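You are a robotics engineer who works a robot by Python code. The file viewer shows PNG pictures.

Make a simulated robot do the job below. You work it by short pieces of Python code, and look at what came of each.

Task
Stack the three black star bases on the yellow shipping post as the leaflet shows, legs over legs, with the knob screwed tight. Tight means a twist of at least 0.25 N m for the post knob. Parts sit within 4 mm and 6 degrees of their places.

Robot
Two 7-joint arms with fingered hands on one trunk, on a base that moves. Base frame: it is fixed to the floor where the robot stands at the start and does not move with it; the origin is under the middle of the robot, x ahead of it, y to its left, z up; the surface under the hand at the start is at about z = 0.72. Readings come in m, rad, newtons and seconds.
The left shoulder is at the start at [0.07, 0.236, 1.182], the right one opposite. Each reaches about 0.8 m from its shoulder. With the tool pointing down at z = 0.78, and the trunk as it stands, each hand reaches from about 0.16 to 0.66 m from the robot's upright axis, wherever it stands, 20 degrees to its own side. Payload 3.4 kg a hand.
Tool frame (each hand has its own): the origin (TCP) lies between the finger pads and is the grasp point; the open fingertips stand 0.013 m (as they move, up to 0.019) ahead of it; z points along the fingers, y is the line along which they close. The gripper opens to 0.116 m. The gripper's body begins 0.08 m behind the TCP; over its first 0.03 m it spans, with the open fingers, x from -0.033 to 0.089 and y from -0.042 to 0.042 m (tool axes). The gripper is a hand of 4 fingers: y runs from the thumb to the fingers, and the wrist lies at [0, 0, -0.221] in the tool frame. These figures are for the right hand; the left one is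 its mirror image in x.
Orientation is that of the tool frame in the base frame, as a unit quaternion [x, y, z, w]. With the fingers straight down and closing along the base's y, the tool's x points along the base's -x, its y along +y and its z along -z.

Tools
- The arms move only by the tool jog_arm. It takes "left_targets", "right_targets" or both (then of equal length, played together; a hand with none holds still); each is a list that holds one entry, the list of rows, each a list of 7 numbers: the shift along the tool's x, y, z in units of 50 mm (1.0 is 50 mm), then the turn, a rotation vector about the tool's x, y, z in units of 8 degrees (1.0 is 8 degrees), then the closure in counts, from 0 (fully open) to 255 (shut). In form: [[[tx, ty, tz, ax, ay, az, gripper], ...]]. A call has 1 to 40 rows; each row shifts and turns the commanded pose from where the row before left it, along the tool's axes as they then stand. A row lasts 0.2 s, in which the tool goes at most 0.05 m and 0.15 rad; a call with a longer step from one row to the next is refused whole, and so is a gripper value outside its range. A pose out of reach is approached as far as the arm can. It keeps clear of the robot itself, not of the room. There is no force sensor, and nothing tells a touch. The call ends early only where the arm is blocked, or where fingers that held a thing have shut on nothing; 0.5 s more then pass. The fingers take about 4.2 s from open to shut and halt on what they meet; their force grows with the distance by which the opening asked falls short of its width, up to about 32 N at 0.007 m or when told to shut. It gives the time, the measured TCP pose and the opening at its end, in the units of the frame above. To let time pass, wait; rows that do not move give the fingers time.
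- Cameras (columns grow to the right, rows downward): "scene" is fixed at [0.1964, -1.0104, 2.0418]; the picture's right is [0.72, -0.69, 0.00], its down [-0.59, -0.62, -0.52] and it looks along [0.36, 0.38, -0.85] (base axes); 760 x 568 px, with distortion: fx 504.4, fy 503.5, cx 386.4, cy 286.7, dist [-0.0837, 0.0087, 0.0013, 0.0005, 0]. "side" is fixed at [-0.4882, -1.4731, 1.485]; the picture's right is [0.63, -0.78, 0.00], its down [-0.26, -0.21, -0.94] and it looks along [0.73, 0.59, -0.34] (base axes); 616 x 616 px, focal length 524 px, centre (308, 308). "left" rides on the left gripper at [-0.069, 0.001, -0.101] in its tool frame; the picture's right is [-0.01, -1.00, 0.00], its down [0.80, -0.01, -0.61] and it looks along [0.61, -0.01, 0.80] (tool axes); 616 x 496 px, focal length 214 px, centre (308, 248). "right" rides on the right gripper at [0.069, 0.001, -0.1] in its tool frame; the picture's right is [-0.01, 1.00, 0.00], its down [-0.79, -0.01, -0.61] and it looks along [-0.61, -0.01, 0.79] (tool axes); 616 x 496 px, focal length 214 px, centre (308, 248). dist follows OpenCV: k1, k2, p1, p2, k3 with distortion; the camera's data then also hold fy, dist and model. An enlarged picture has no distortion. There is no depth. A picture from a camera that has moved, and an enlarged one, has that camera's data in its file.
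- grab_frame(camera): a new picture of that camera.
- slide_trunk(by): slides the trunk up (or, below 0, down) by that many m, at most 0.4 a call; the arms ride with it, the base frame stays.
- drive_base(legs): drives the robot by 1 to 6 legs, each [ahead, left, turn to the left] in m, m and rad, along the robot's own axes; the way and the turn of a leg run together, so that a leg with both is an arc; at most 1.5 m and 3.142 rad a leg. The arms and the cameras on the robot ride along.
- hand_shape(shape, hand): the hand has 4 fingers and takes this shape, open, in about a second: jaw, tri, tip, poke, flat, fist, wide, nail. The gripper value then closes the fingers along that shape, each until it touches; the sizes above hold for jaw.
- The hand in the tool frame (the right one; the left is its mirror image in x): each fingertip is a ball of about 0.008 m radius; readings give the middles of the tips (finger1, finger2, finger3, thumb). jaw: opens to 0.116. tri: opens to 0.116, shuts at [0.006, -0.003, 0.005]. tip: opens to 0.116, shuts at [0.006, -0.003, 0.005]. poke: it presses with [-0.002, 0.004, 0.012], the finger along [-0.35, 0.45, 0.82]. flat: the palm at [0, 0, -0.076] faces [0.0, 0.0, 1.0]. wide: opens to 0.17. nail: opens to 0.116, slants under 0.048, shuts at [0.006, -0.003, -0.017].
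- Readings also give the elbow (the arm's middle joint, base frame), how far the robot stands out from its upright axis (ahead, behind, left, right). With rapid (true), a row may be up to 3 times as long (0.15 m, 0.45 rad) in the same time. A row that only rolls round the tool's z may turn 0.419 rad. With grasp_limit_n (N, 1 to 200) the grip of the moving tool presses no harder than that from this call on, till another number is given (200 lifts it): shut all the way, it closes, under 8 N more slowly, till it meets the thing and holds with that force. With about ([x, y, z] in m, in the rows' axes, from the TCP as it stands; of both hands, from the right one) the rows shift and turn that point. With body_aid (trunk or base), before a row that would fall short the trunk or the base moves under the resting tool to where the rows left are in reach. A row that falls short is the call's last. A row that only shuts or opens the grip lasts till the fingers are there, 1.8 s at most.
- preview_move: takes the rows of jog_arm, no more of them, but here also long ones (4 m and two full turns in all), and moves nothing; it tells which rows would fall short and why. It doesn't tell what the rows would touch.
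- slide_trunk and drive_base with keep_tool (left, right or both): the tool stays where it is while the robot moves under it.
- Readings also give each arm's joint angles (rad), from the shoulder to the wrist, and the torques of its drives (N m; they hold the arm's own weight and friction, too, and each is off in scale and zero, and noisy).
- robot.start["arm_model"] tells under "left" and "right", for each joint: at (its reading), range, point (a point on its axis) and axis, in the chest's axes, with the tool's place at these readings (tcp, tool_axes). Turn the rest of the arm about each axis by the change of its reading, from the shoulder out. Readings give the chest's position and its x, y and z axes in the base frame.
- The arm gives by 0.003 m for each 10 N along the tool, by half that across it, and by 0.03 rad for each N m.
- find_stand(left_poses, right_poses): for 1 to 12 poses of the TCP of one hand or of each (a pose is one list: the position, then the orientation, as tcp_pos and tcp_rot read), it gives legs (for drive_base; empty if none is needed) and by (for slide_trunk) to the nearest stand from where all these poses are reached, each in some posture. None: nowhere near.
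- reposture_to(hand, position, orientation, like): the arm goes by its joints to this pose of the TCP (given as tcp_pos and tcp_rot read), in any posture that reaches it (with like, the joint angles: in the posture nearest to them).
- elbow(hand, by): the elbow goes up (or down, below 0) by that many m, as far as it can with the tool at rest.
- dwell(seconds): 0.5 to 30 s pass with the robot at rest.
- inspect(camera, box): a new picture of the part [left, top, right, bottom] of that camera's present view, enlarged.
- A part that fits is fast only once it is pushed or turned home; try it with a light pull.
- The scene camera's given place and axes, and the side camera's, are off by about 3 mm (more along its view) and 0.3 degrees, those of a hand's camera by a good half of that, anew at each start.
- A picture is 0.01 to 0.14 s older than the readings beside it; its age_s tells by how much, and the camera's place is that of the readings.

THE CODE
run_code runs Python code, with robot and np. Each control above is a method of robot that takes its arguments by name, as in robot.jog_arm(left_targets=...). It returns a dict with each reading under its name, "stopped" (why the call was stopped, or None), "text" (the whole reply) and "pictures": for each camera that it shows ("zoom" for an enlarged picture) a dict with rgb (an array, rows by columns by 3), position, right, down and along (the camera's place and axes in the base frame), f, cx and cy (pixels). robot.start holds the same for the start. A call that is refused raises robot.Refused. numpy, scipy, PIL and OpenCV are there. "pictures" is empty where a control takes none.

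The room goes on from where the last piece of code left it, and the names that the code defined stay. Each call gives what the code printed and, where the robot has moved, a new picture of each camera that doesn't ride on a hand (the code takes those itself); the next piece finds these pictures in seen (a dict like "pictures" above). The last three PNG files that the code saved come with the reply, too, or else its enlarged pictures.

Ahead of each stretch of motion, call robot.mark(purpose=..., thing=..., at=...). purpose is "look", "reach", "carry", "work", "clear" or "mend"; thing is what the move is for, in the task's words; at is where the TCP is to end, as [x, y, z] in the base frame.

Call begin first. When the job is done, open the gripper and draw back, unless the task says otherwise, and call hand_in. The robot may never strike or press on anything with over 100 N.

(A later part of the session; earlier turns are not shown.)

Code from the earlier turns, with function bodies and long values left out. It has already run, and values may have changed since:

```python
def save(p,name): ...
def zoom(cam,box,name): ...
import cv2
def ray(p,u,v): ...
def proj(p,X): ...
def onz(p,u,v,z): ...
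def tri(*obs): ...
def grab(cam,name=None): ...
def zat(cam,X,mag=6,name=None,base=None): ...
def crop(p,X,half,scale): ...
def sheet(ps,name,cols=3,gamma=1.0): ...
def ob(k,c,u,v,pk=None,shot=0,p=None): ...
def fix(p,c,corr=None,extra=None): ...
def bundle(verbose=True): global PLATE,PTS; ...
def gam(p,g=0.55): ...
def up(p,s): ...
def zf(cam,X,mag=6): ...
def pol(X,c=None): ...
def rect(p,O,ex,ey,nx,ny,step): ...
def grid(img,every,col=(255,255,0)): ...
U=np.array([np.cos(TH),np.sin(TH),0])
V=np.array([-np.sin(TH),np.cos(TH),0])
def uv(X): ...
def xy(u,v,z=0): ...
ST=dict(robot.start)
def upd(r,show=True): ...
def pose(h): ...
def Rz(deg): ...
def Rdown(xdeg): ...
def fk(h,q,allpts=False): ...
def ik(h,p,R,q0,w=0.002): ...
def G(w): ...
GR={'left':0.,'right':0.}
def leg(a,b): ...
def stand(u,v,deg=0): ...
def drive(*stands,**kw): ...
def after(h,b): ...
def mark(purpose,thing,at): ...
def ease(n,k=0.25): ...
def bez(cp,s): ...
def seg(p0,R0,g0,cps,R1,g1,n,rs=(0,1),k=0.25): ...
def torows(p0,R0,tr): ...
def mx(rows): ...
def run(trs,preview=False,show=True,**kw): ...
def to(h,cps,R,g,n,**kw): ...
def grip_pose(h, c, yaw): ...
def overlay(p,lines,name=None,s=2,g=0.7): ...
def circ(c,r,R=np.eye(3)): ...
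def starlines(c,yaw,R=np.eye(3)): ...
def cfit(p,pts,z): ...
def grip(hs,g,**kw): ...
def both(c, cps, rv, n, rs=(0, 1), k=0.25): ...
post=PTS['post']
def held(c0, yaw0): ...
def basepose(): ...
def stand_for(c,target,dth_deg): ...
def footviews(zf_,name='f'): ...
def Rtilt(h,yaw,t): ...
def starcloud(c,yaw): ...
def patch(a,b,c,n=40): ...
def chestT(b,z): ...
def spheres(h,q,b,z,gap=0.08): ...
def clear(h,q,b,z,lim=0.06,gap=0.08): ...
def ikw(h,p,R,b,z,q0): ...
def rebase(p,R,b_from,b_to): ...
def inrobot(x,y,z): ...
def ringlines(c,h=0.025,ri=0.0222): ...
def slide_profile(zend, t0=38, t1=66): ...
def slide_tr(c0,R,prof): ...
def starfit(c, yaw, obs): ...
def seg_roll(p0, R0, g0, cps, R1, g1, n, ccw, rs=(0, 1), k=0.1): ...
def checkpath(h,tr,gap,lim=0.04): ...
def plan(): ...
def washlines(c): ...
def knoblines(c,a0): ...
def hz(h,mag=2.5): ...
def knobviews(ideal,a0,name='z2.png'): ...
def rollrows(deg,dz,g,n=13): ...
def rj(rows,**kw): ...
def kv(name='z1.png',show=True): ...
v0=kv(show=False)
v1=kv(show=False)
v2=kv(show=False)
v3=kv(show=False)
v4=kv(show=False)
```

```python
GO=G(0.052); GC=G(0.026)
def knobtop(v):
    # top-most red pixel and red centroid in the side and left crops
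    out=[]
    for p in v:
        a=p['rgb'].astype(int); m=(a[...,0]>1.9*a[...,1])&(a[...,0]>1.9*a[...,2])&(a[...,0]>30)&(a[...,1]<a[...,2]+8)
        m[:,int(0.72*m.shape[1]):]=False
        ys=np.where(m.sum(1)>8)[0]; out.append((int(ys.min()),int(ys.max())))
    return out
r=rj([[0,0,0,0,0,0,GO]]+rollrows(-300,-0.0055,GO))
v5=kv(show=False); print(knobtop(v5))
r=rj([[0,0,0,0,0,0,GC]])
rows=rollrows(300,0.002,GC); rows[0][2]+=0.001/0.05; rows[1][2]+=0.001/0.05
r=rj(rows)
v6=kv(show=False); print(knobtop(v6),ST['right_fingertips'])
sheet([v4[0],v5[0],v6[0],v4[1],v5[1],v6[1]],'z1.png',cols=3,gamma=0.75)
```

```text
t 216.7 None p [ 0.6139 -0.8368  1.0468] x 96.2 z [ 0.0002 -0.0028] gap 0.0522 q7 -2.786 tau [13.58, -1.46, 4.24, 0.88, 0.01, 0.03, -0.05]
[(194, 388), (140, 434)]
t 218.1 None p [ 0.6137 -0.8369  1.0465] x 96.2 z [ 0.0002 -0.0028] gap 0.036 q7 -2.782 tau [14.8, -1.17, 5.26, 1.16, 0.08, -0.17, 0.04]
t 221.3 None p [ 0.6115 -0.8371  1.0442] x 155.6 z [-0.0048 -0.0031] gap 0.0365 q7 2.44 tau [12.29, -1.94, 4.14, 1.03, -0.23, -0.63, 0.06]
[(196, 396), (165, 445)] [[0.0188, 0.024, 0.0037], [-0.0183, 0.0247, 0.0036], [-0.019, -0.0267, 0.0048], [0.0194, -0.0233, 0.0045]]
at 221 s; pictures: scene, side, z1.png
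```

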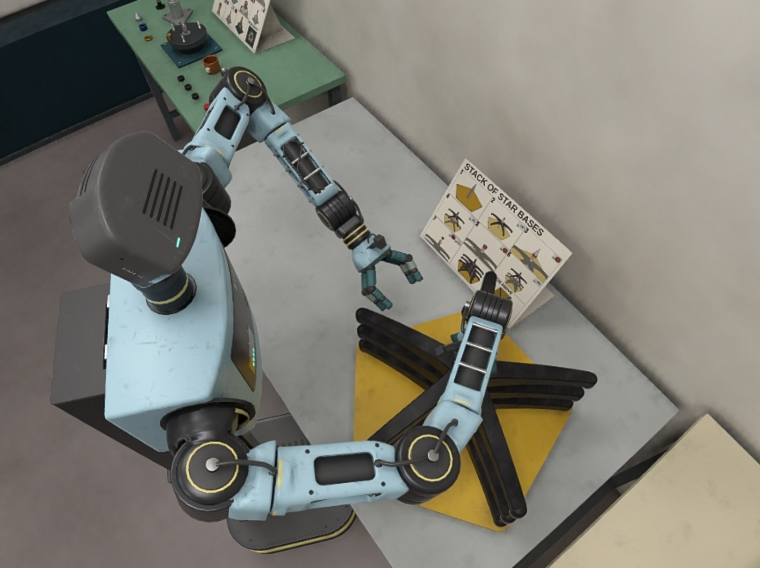

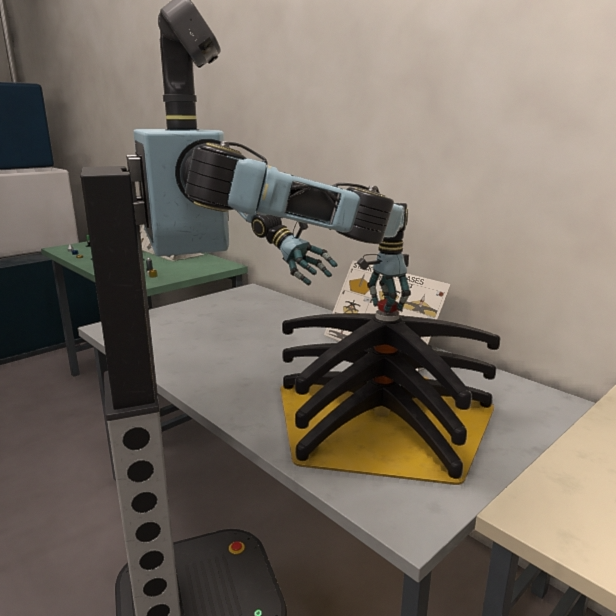

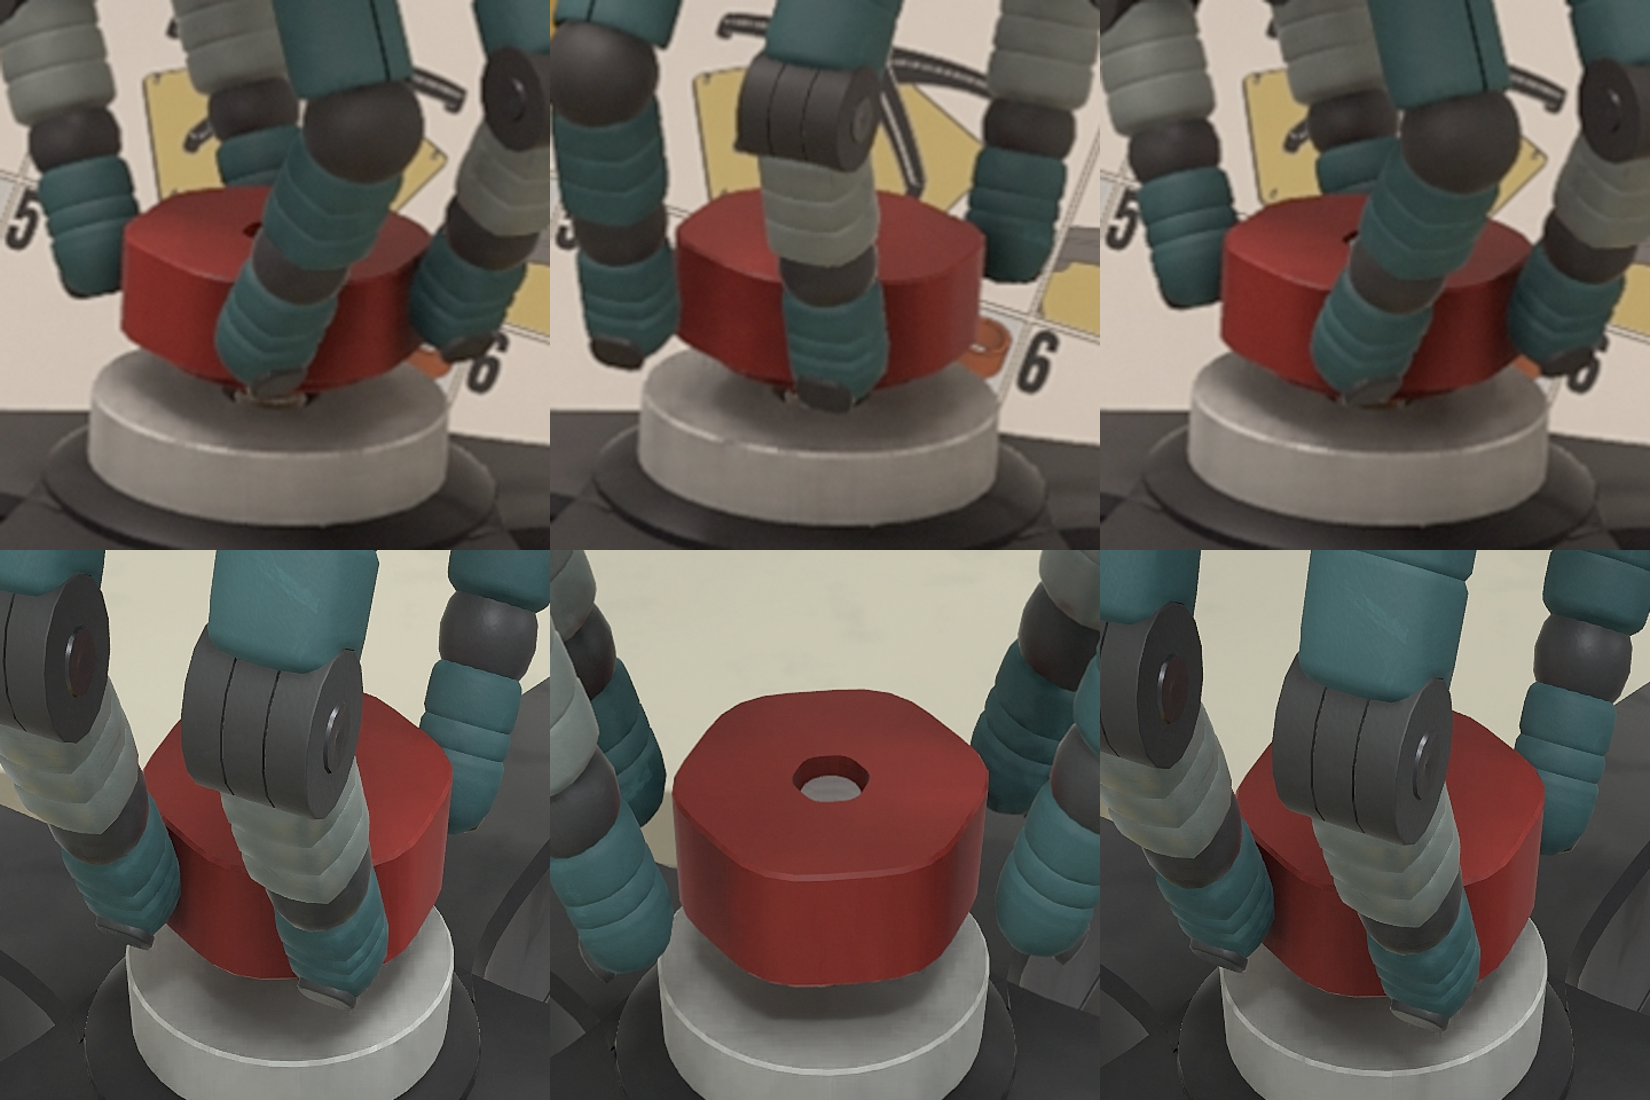

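```python
vs=[]
for i in range(3):
    r=rj([[0,0,0,0,0,0,GO]]+rollrows(-300,-0.0018 if i==0 else 0,GO))
    v=kv(show=False); vs.append(v); print(knobtop(v))
    r=rj([[0,0,0,0,0,0,GC]]+rollrows(300,0.00146,GC))
    if r['stopped'] or abs(ST['right_joint torques'][6])>0.2: break
v=kv(show=False); print(knobtop(v))
sheet([vs[0][0],vs[-1][0],v[0],vs[0][1],vs[-1][1],v[1]],'z1.png',cols=3,gamma=0.75)
```

```text
t 225.5 None p [ 0.6129 -0.8371  1.0438] x 96.2 z [-0.0013 -0.0015] gap 0.0519 q7 -2.784 tau [12.86, -0.58, 4.1, 0.88, 0.0, 0.0, 0.02]
[(203, 395), (157, 447)]
t 229.3 None p [ 0.6115 -0.8379  1.0415] x 156.1 z [-0.0039  0.0008] gap 0.035 q7 2.438 tau [14.92, -2.38, 6.01, 2.22, 0.09, -0.63, 0.06]
t 233.5 None p [ 0.6124 -0.8372  1.0429] x 95.8 z [-0.0027 -0.003 ] gap 0.052 q7 -2.78 tau [13.47, -1.29, 4.16, 0.56, 0.09, 0.06, -0.03]
[(211, 400), (167, 454)]
t 237.3 None p [ 0.6107 -0.8374  1.0388] x 156.0 z [-0.0039  0.0008] gap 0.0364 q7 2.433 tau [14.05, -2.36, 5.38, 1.63, -0.01, -0.58, 0.06]
t 241.5 None p [ 0.6122 -0.8375  1.0414] x 96.1 z [ 0.0001 -0.0028] gap 0.0508 q7 -2.782 tau [13.59, -1.32, 4.2, 0.58, 0.1, 0.05, -0.06]
[(218, 408), (176, 463)]
t 245.4 None p [ 0.6112 -0.8374  1.0394] x 155.8 z [-0.0043 -0.0011] gap 0.0349 q7 2.433 tau [15.89, -1.79, 5.54, 1.74, -0.46, -0.76, 0.05]
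[(220, 414), (196, 474)]
at 245 s; pictures: scene, side, z1.png
```

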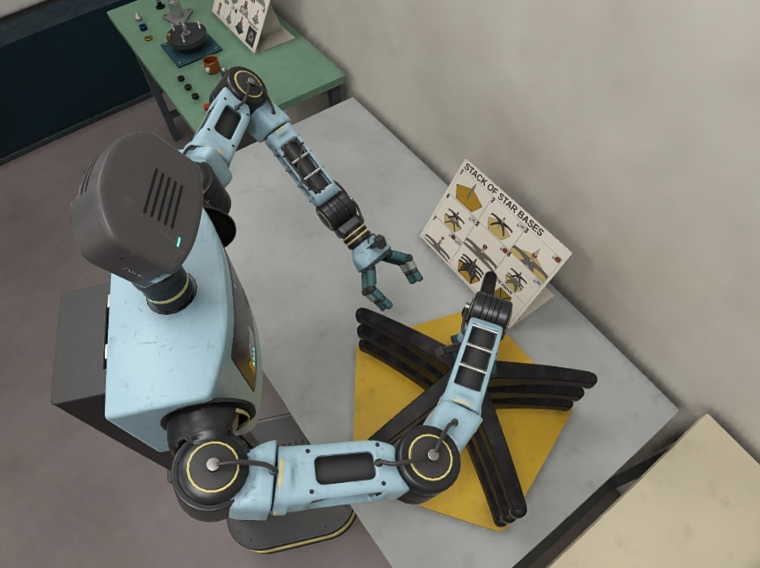

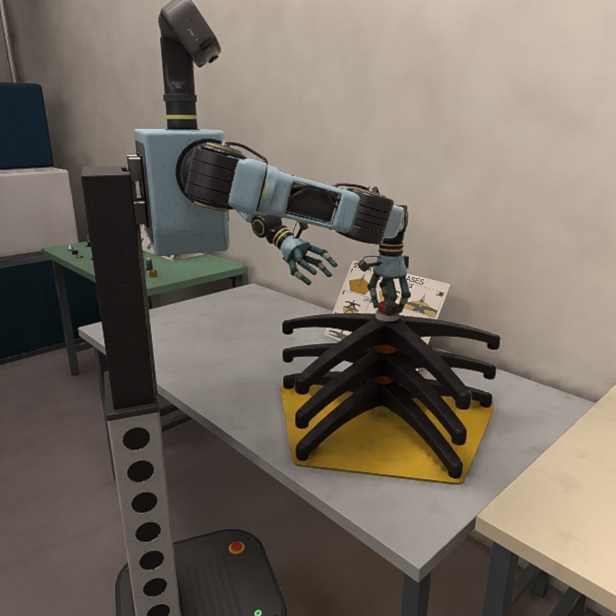

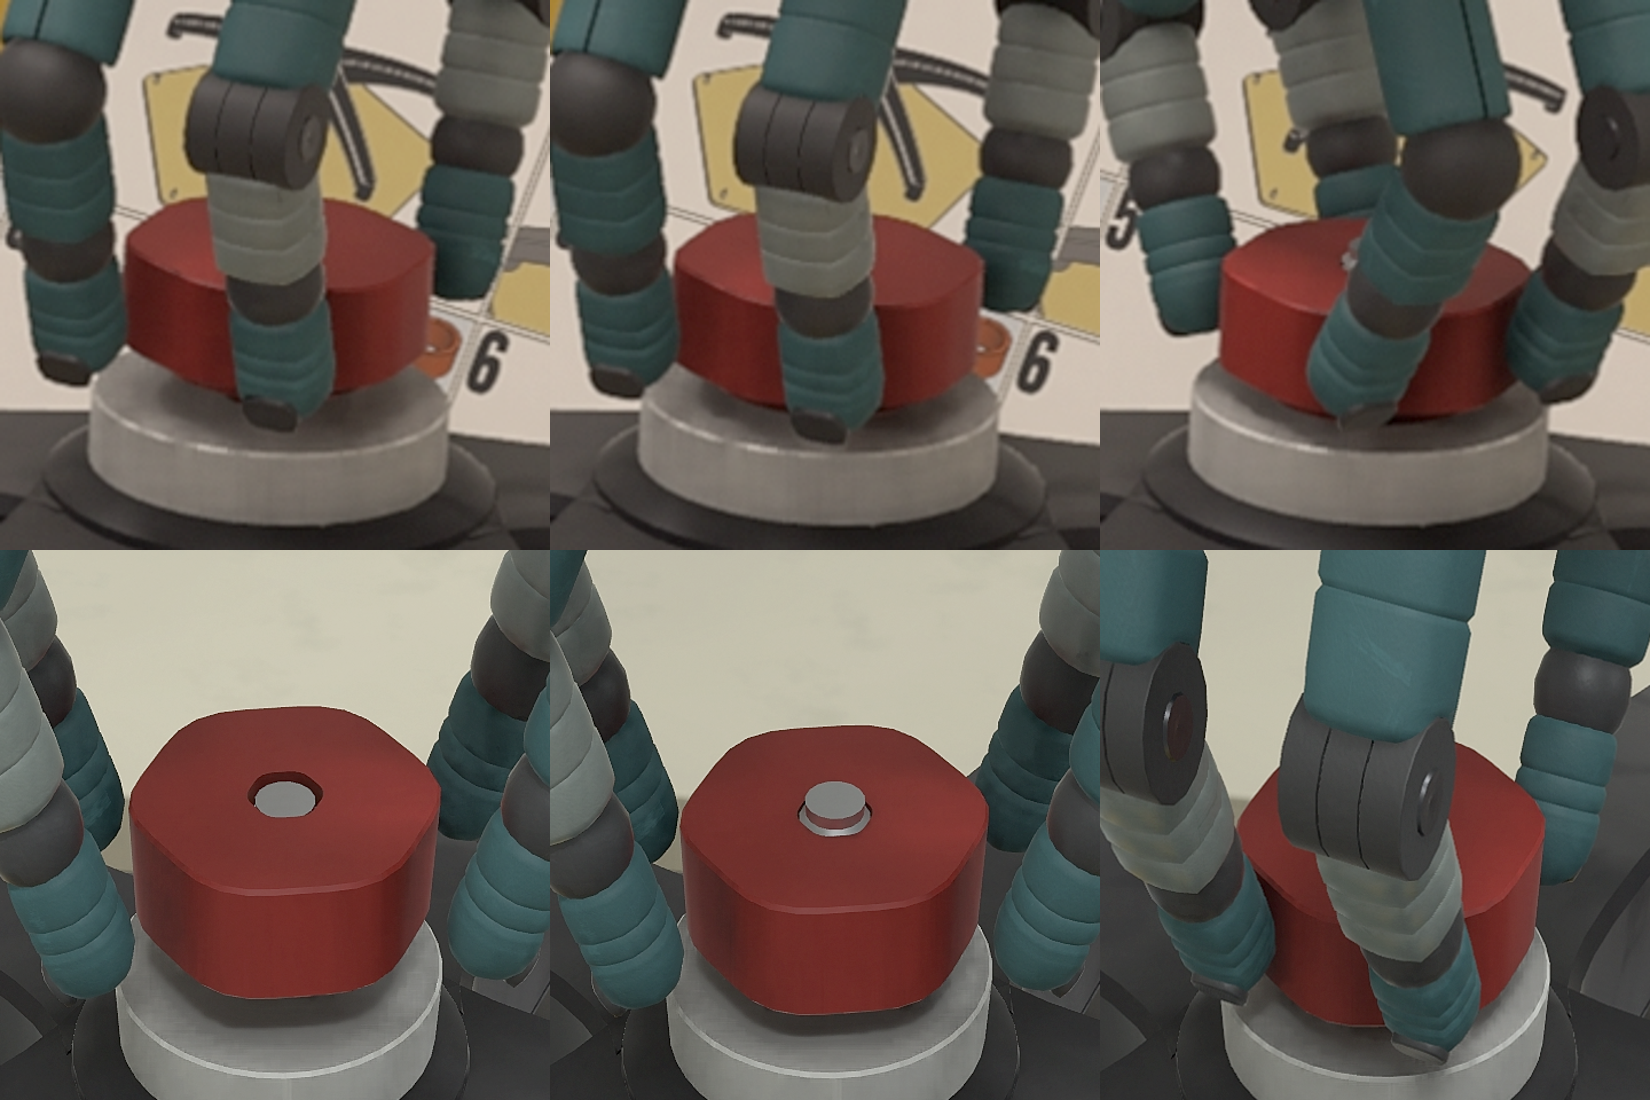

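```python
tight=False; vs=[]
for parts in ((180,60,60),(60,60,60,60,60)):
    r=rj([[0,0,0,0,0,0,GO]]+rollrows(-300,0,GO))
    v=kv(show=False); vs.append(v); print(knobtop(v))
    for j,a in enumerate(parts):
        r=rj(([[0,0,0,0,0,0,GC]] if j==0 else [])+rollrows(a,0.00175*a/360,GC,a//20))
        if r['stopped'] or abs(ST['right_joint torques'][6])>0.18: tight=True; break
    if tight: break
v=kv(show=False); print(knobtop(v),ST['right_fingertips'])
sheet([vs[-1][0],v[0],vs[-1][1],v[1]],'z1.png',cols=2,gamma=0.75)
hv=hz('right',2.5); save(gam(up(hv,1.4),0.75),'z2.png')
```

```text
t 249.4 None p [ 0.6127 -0.8374  1.0415] x 96.3 z [-0.0002  0.0028] gap 0.0529 q7 -2.796 tau [13.2, -1.51, 4.25, 0.48, 0.07, 0.04, -0.03]
[(224, 414), (188, 473)]
t 252.4 None p [ 0.6116 -0.8386  1.0389] x -84.4 z [-0.0013 -0.0015] gap 0.036 q7 0.354 tau [13.33, -3.25, 4.99, 2.14, 0.55, -0.48, 0.07]
t 253.6 None p [ 0.6111 -0.8381  1.0387] x -144.5 z [-0.0082 -0.0005] gap 0.036 q7 1.391 tau [13.29, -2.89, 5.01, 1.71, 0.21, -0.51, 0.07]
t 254.7 None p [ 0.6122 -0.8373  1.0375] x 156.3 z [-0.0043 -0.0011] gap 0.036 q7 2.426 tau [12.56, -1.06, 4.17, 1.69, 0.13, -0.23, 0.3]
[(228, 423), (208, 481)] [[0.0189, 0.0228, 0.0043], [-0.0191, 0.025, 0.0039], [-0.0192, -0.0267, 0.0041], [0.0193, -0.0244, 0.0043]]
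at 255 s; pictures: scene, side, z1.png, z2.png
```

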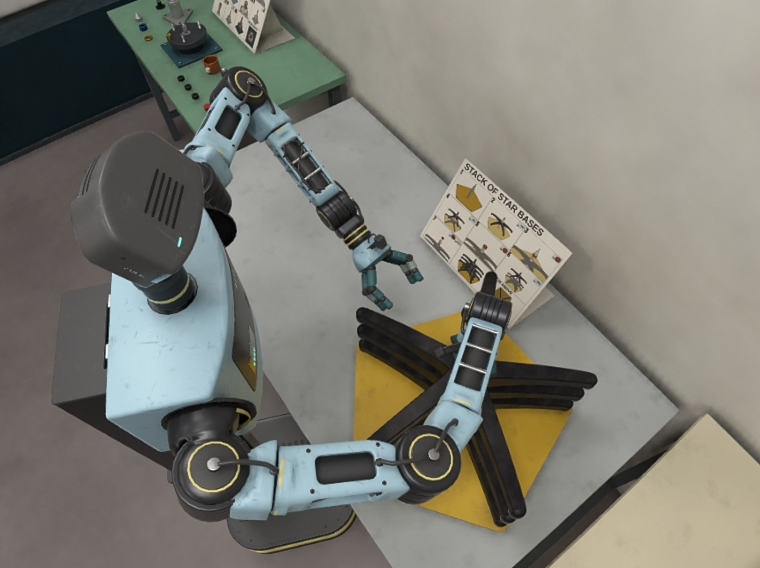

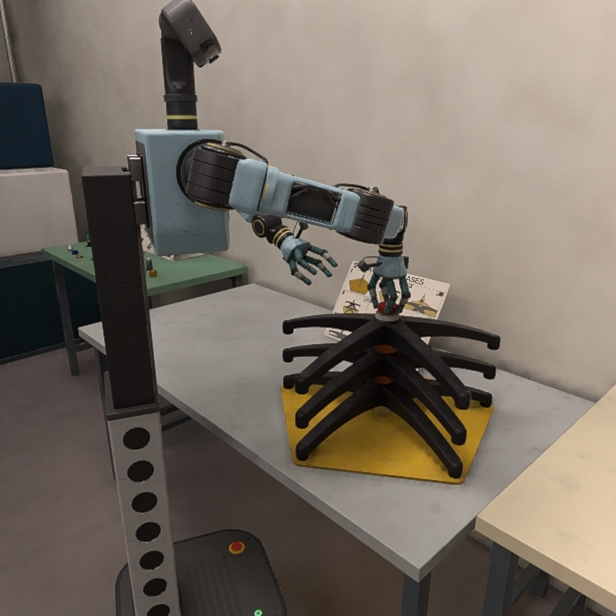

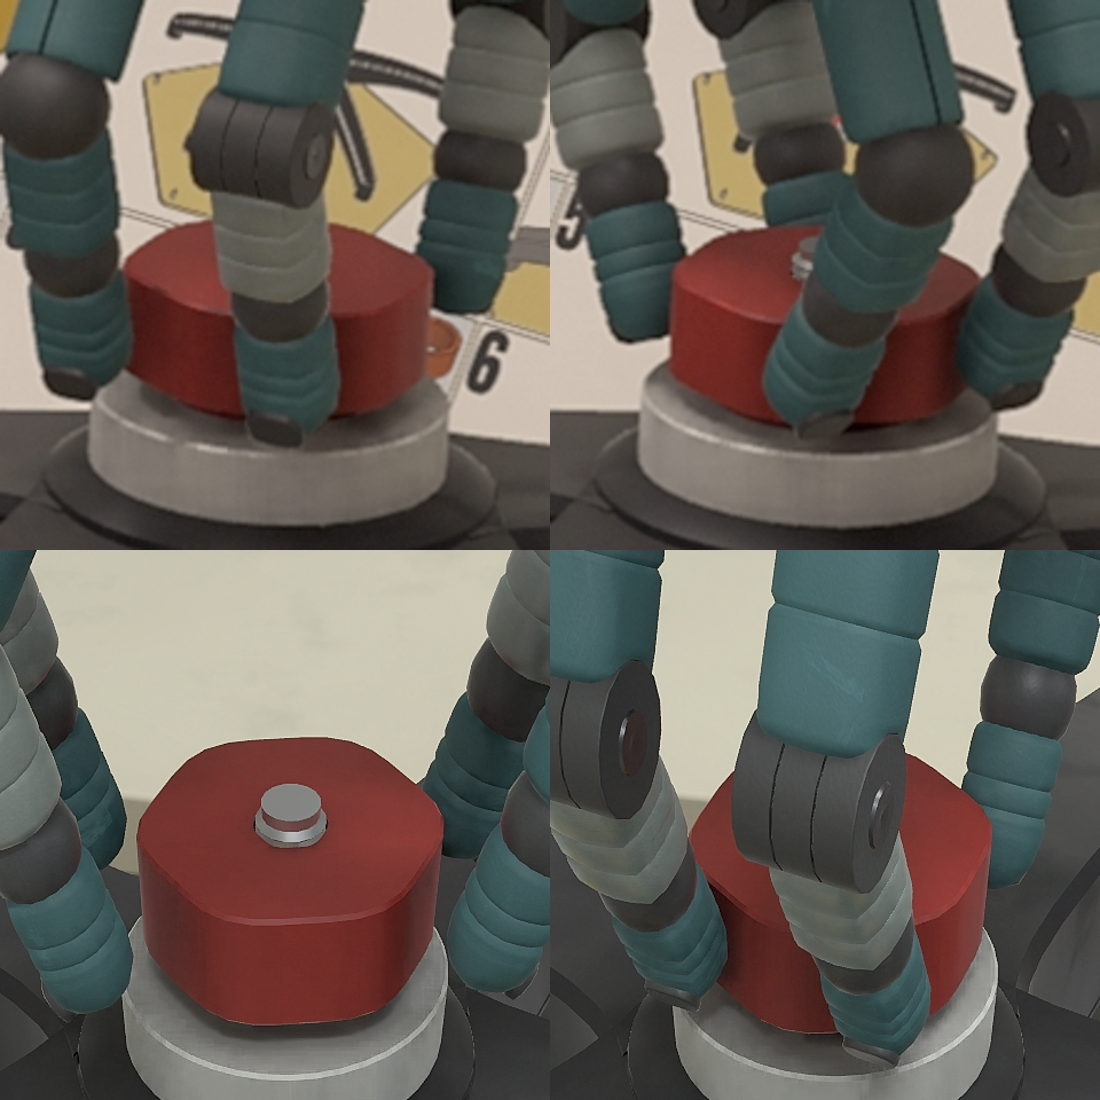

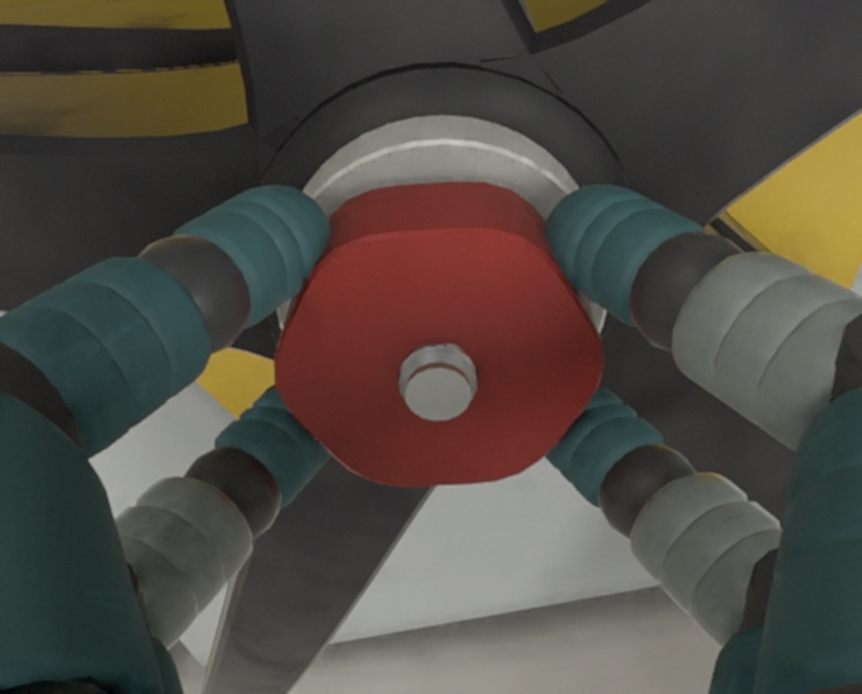

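```python
for i in range(3):
    r=rj(([[0,0,0,0,0,0,GC]] if i==0 else [])+rollrows(8,0,GC,2),grasp_limit_n=26)
    if r['stopped'] or ST['right_joint torques'][6]>0.55: break
hv2=hz('right',2.5); sheet([hv,hv2],'z2.png',cols=2,gamma=0.75)
v7=kv(show=False); sheet([v[0],v7[0],v[1],v7[1]],'z1.png',cols=2,gamma=0.75)
```

```text
t 255.7 None p [ 0.6123 -0.8373  1.0371] x 148.7 z [-0.0058  0.0016] gap 0.0358 q7 2.553 tau [14.13, -1.33, 4.93, 0.78, -0.37, -0.39, 0.46]
t 256.7 None p [ 0.6124 -0.8373  1.0371] x 141.0 z [-0.0026 -0.0012] gap 0.0358 q7 2.693 tau [14.18, -1.11, 5.26, 0.67, -0.35, -0.39, 0.5]
t 257.5 None p [ 0.6126 -0.8372  1.0371] x 133.2 z [-0.0071 -0.0013] gap 0.0361 q7 2.827 tau [14.74, -1.16, 5.7, 1.8, 0.01, -0.35, 0.58]
at 258 s; pictures: scene, side, z2.png, z1.png
```

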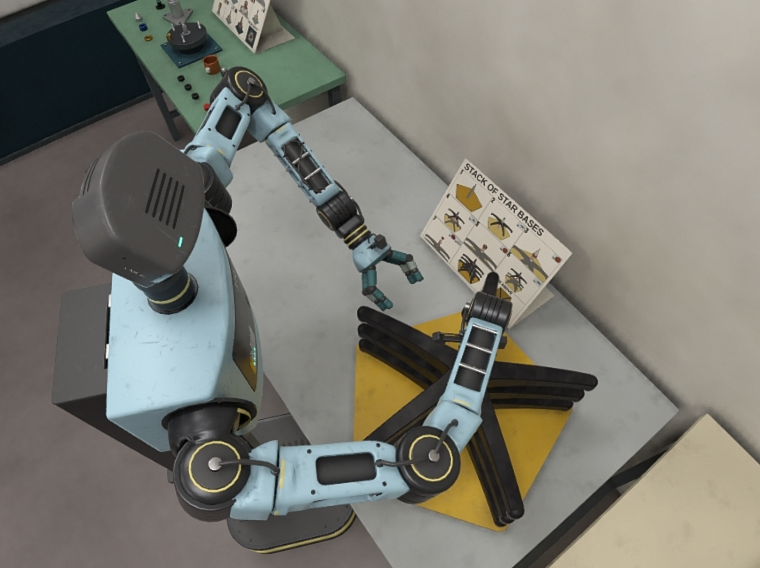

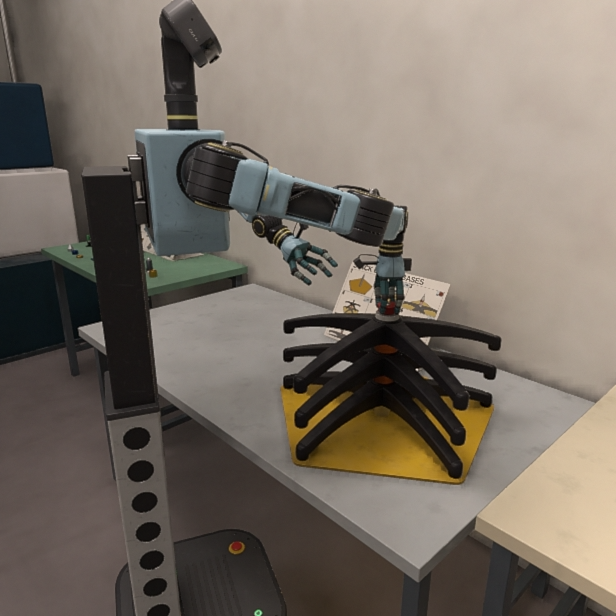

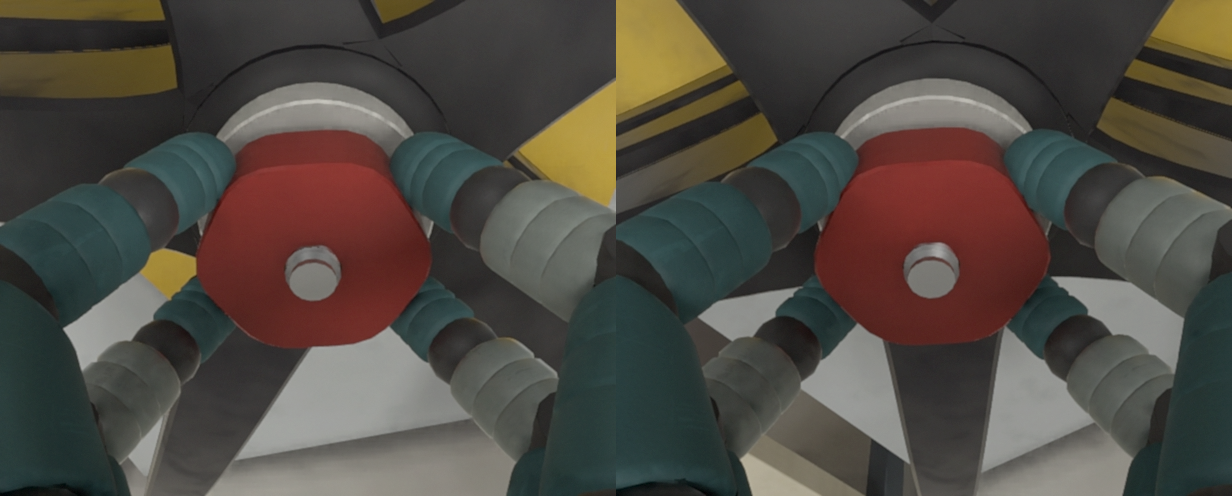

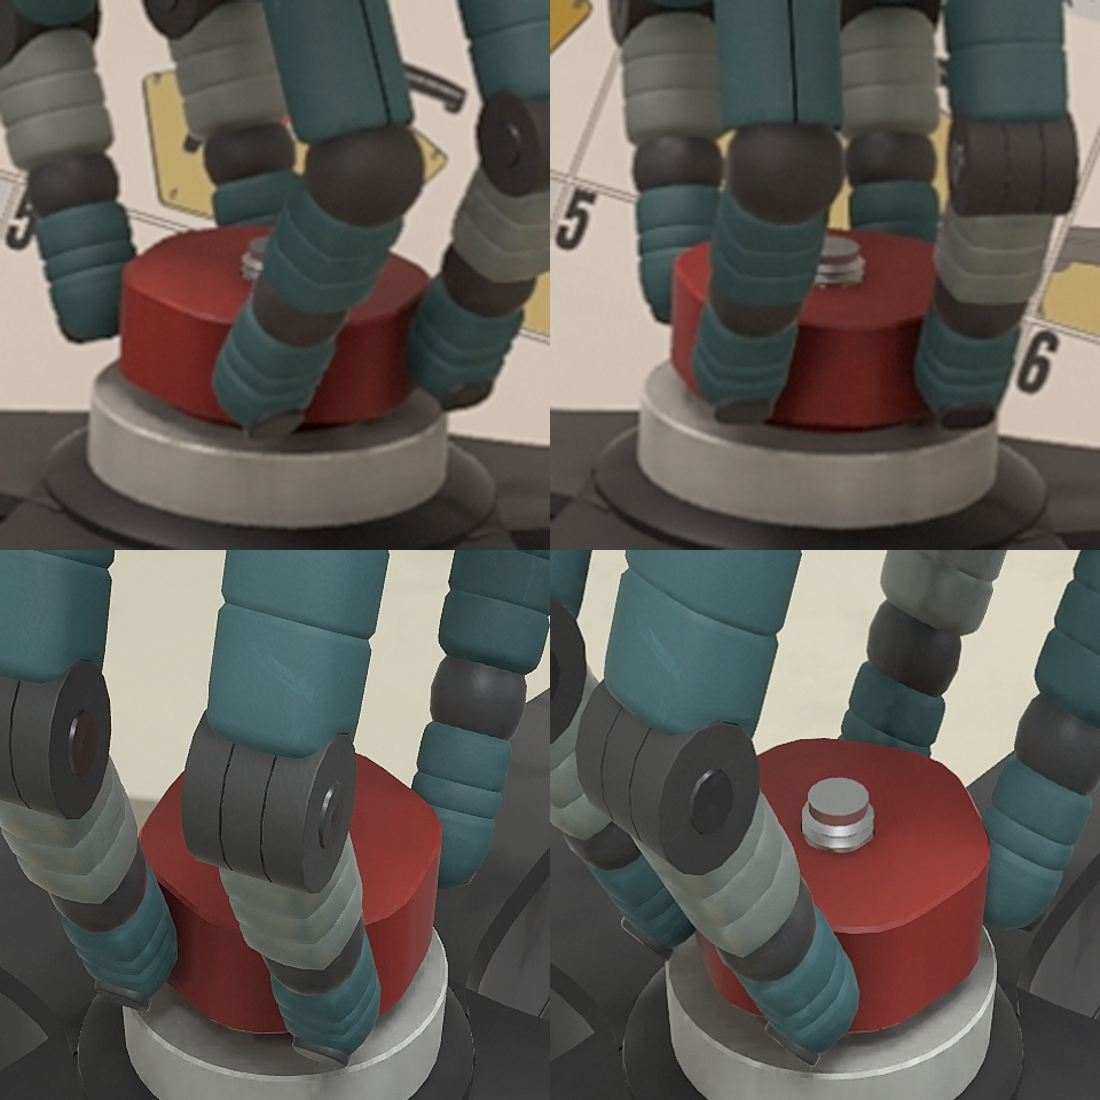

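```python
F=footviews(0.730+0.176)
```

```text
at 258 s; pictures: f_scene.png, f_side.png
```

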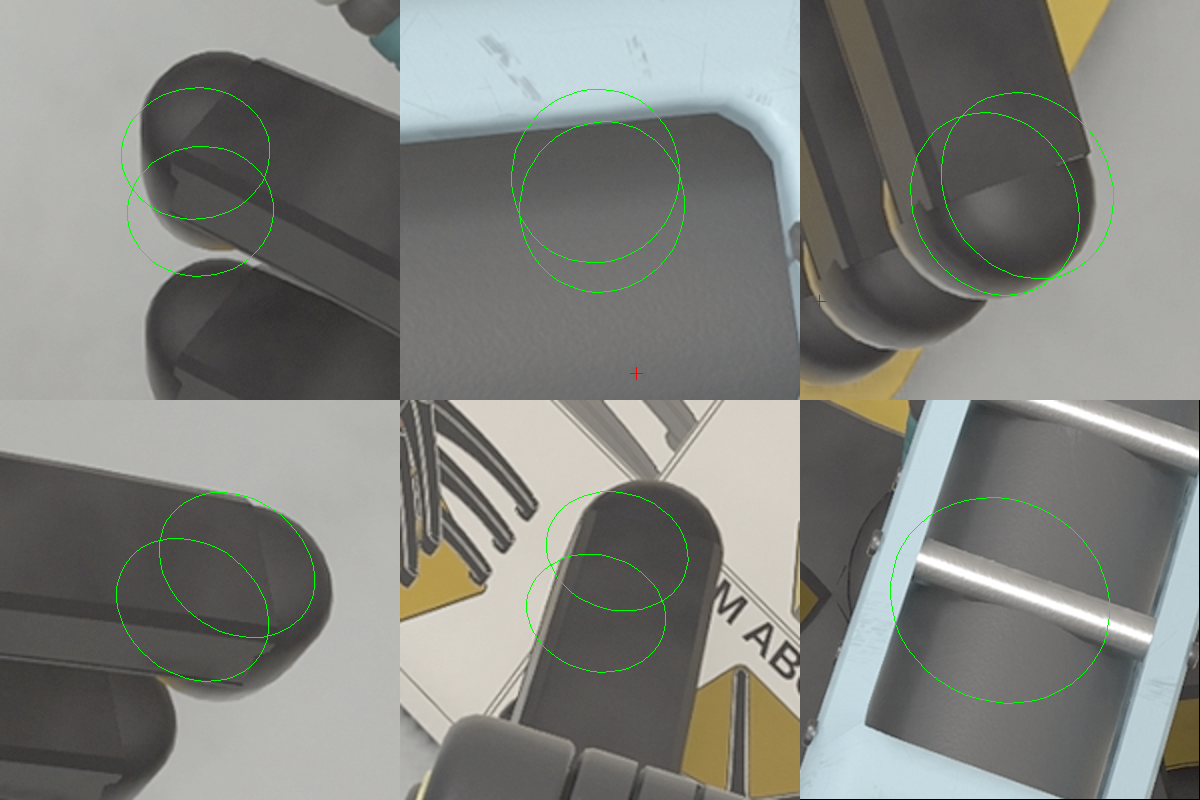

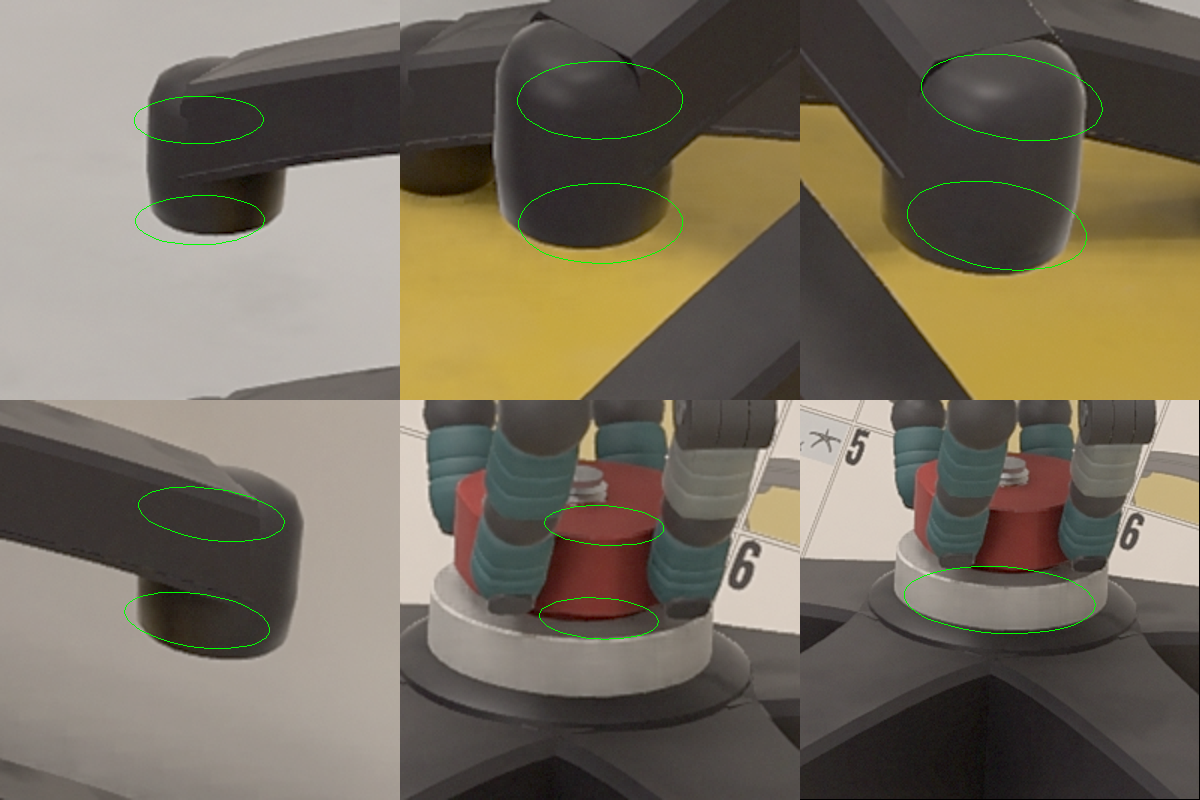

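```python
p,R=pose('right'); pe=p+[0,0,0.13]-0.17*U+0.0*V
mark('clear','post knob',pe)
r=rj([[0,0,0,0,0,0,G(0.06)]])
p,R=pose('right'); p0,R0=pose('left')
trs={'right':to('right',[p+[0,0,0.1],pe],Rz(45)@R,G(0.09),9,rs=(0.15,1)),'left':to('left',[p0+[0,0,0.05]+0.04*V],None,None,9)}
r=run({'right':trs['right']},preview=True)
if 'every row is in reach' in r['text']:
    r=run({'right':trs['right']})
F=footviews(0.730+0.176)
X=np.array([post[0],post[1],0.93])
v8=kv(show=False)
sheet([crop(zf('side',X,4),X,250,1.2),crop(zf('scene',post),post,150,2),v8[1]],'z1.png',cols=3,gamma=0.75)
```

```text
t 258.8 None p [ 0.6129 -0.8356  1.0391] x 132.4 z [-0.0071 -0.0012] gap 0.0605 q7 2.841 tau [12.9, -0.85, 4.1, 1.88, 0.0, -0.01, 0.0]
right 9 rows max (0.0316, 0.125)
every row is in reach
right fingertips at the last pose, as now bent (base frame): [[0.426, -0.775, 1.16], [0.464, -0.777, 1.161], [0.46, -0.853, 1.161], [0.422, -0.851, 1.16]]
right 9 rows max (0.0316, 0.125)
t 261.3 stopped None base [0.1732, -0.5438, -0.528] chest [0.1782, -0.5411, 1.3907]
  left [ 0.6062 -0.6258  1.0899] x [-0.013   0.4967 -0.8678] z [ 0.0255 -0.8674 -0.4969] gap 0.0781 
    q [ 1.728  1.316 -2.456  2.192  0.974  0.084  1.707] tau [ 6.2  -0.75  6.09  2.97  0.    0.56 -0.03] elb [ 0.5615 -0.1895  1.3838]
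  right [ 0.4447 -0.8141  1.1653] x [-0.9988  0.048  -0.0041] z [ 0.0039 -0.0041 -1.    ] gap 0.0897 
    q [ 1.419  0.726 -1.435  2.152 -1.653  1.662  2.51 ] tau [ 9.39 -0.79  4.29  0.63  0.08  0.07 -0.04] elb [ 0.2271 -1.0289  1.3617]
at 261 s; pictures: scene, side, f_scene.png, f_side.png, z1.png
```

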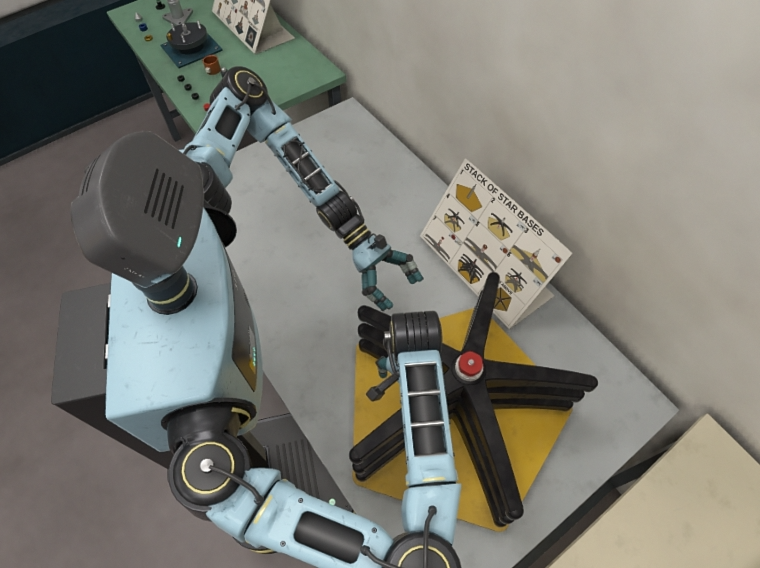

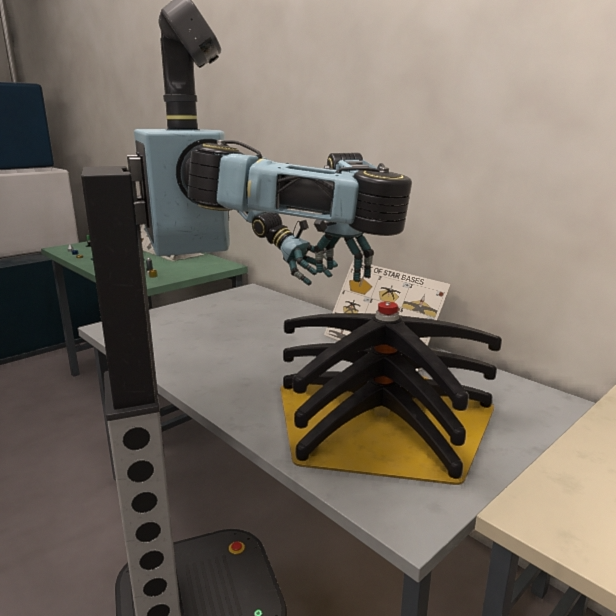

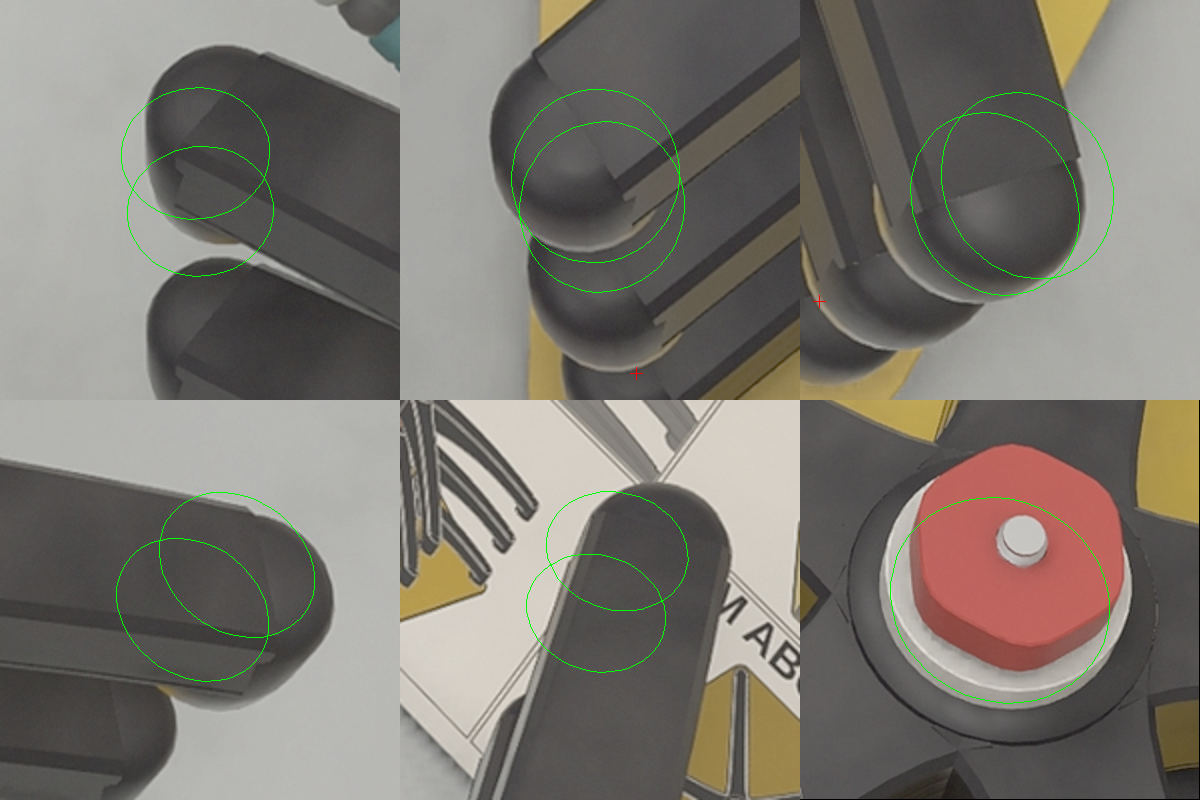

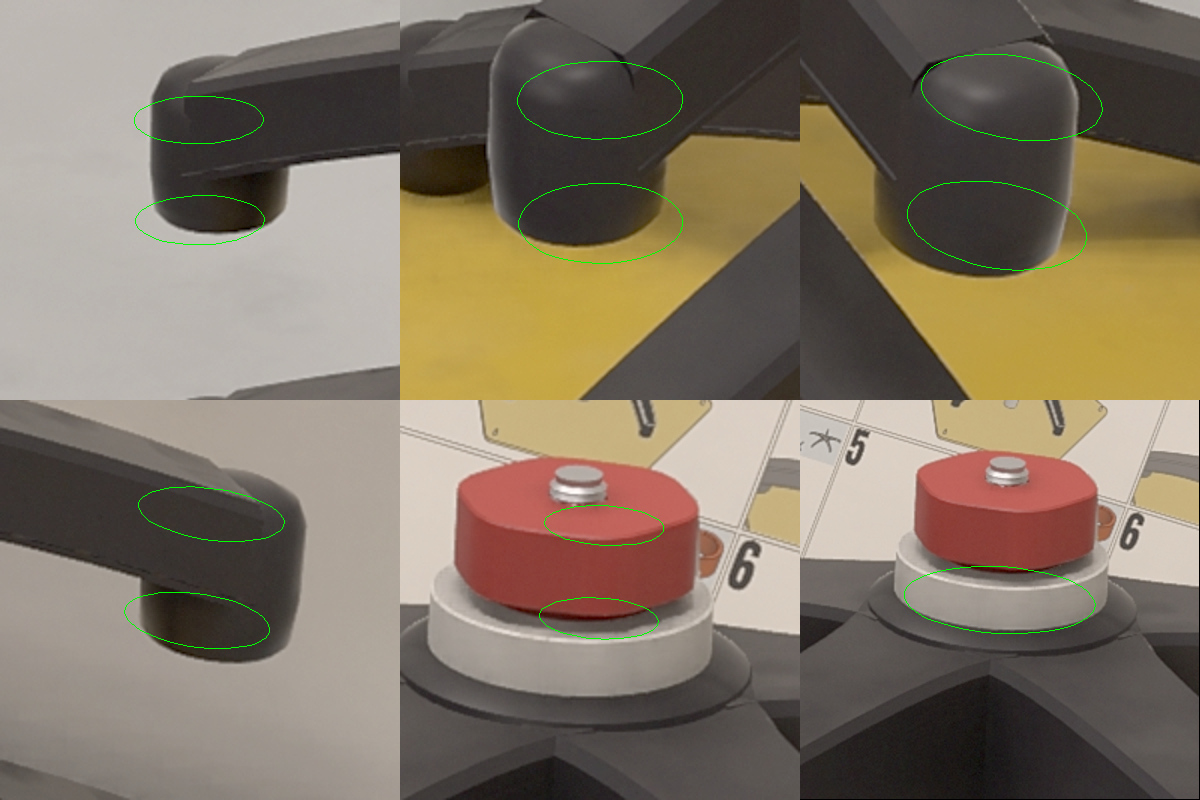

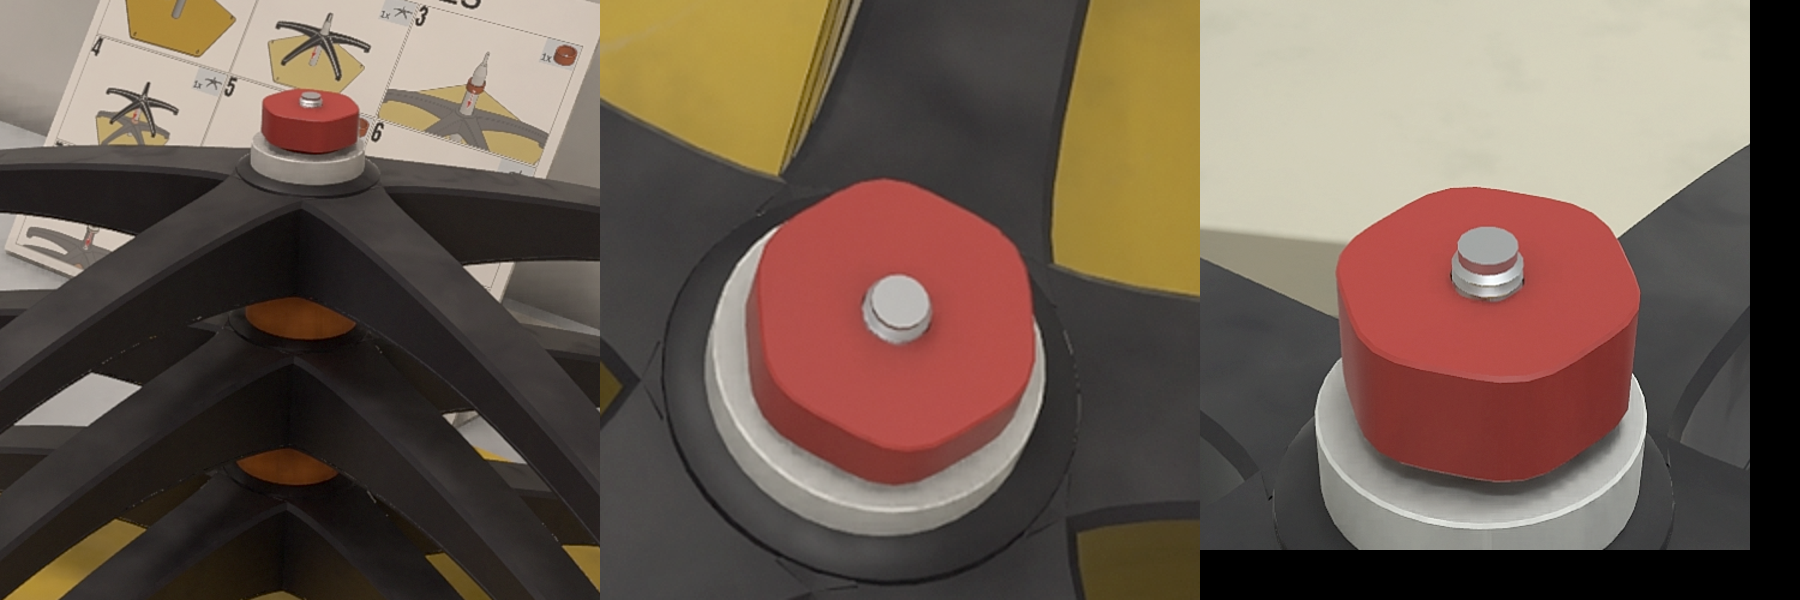

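```python
F0=F; k0=crop(zf('scene',post),post,100,2)
r=upd(robot.dwell(seconds=2),False)
F=footviews(0.730+0.176); k1=crop(zf('scene',post),post,100,2)
for i in range(5):
    a=cv2.cvtColor(F0[i,'scene']['rgb'],cv2.COLOR_RGB2GRAY).astype(np.float32); b=cv2.cvtColor(F[i,'scene']['rgb'],cv2.COLOR_RGB2GRAY).astype(np.float32)
    m=cv2.matchTemplate(b,a[30:-30,30:-30],cv2.TM_CCOEFF_NORMED); print(i,np.array(cv2.minMaxLoc(m)[3])-30,round(float(m.max()),4))
sheet([k0,k1],'z1.png',cols=2)
```

```text
0 [0 0] 0.9998
1 [0 0] 0.9996
2 [0 0] 0.9997
3 [0 0] 0.9998
4 [0 0] 0.9999
at 263 s; pictures: scene, side, f_scene.png, f_side.png, z1.png
```

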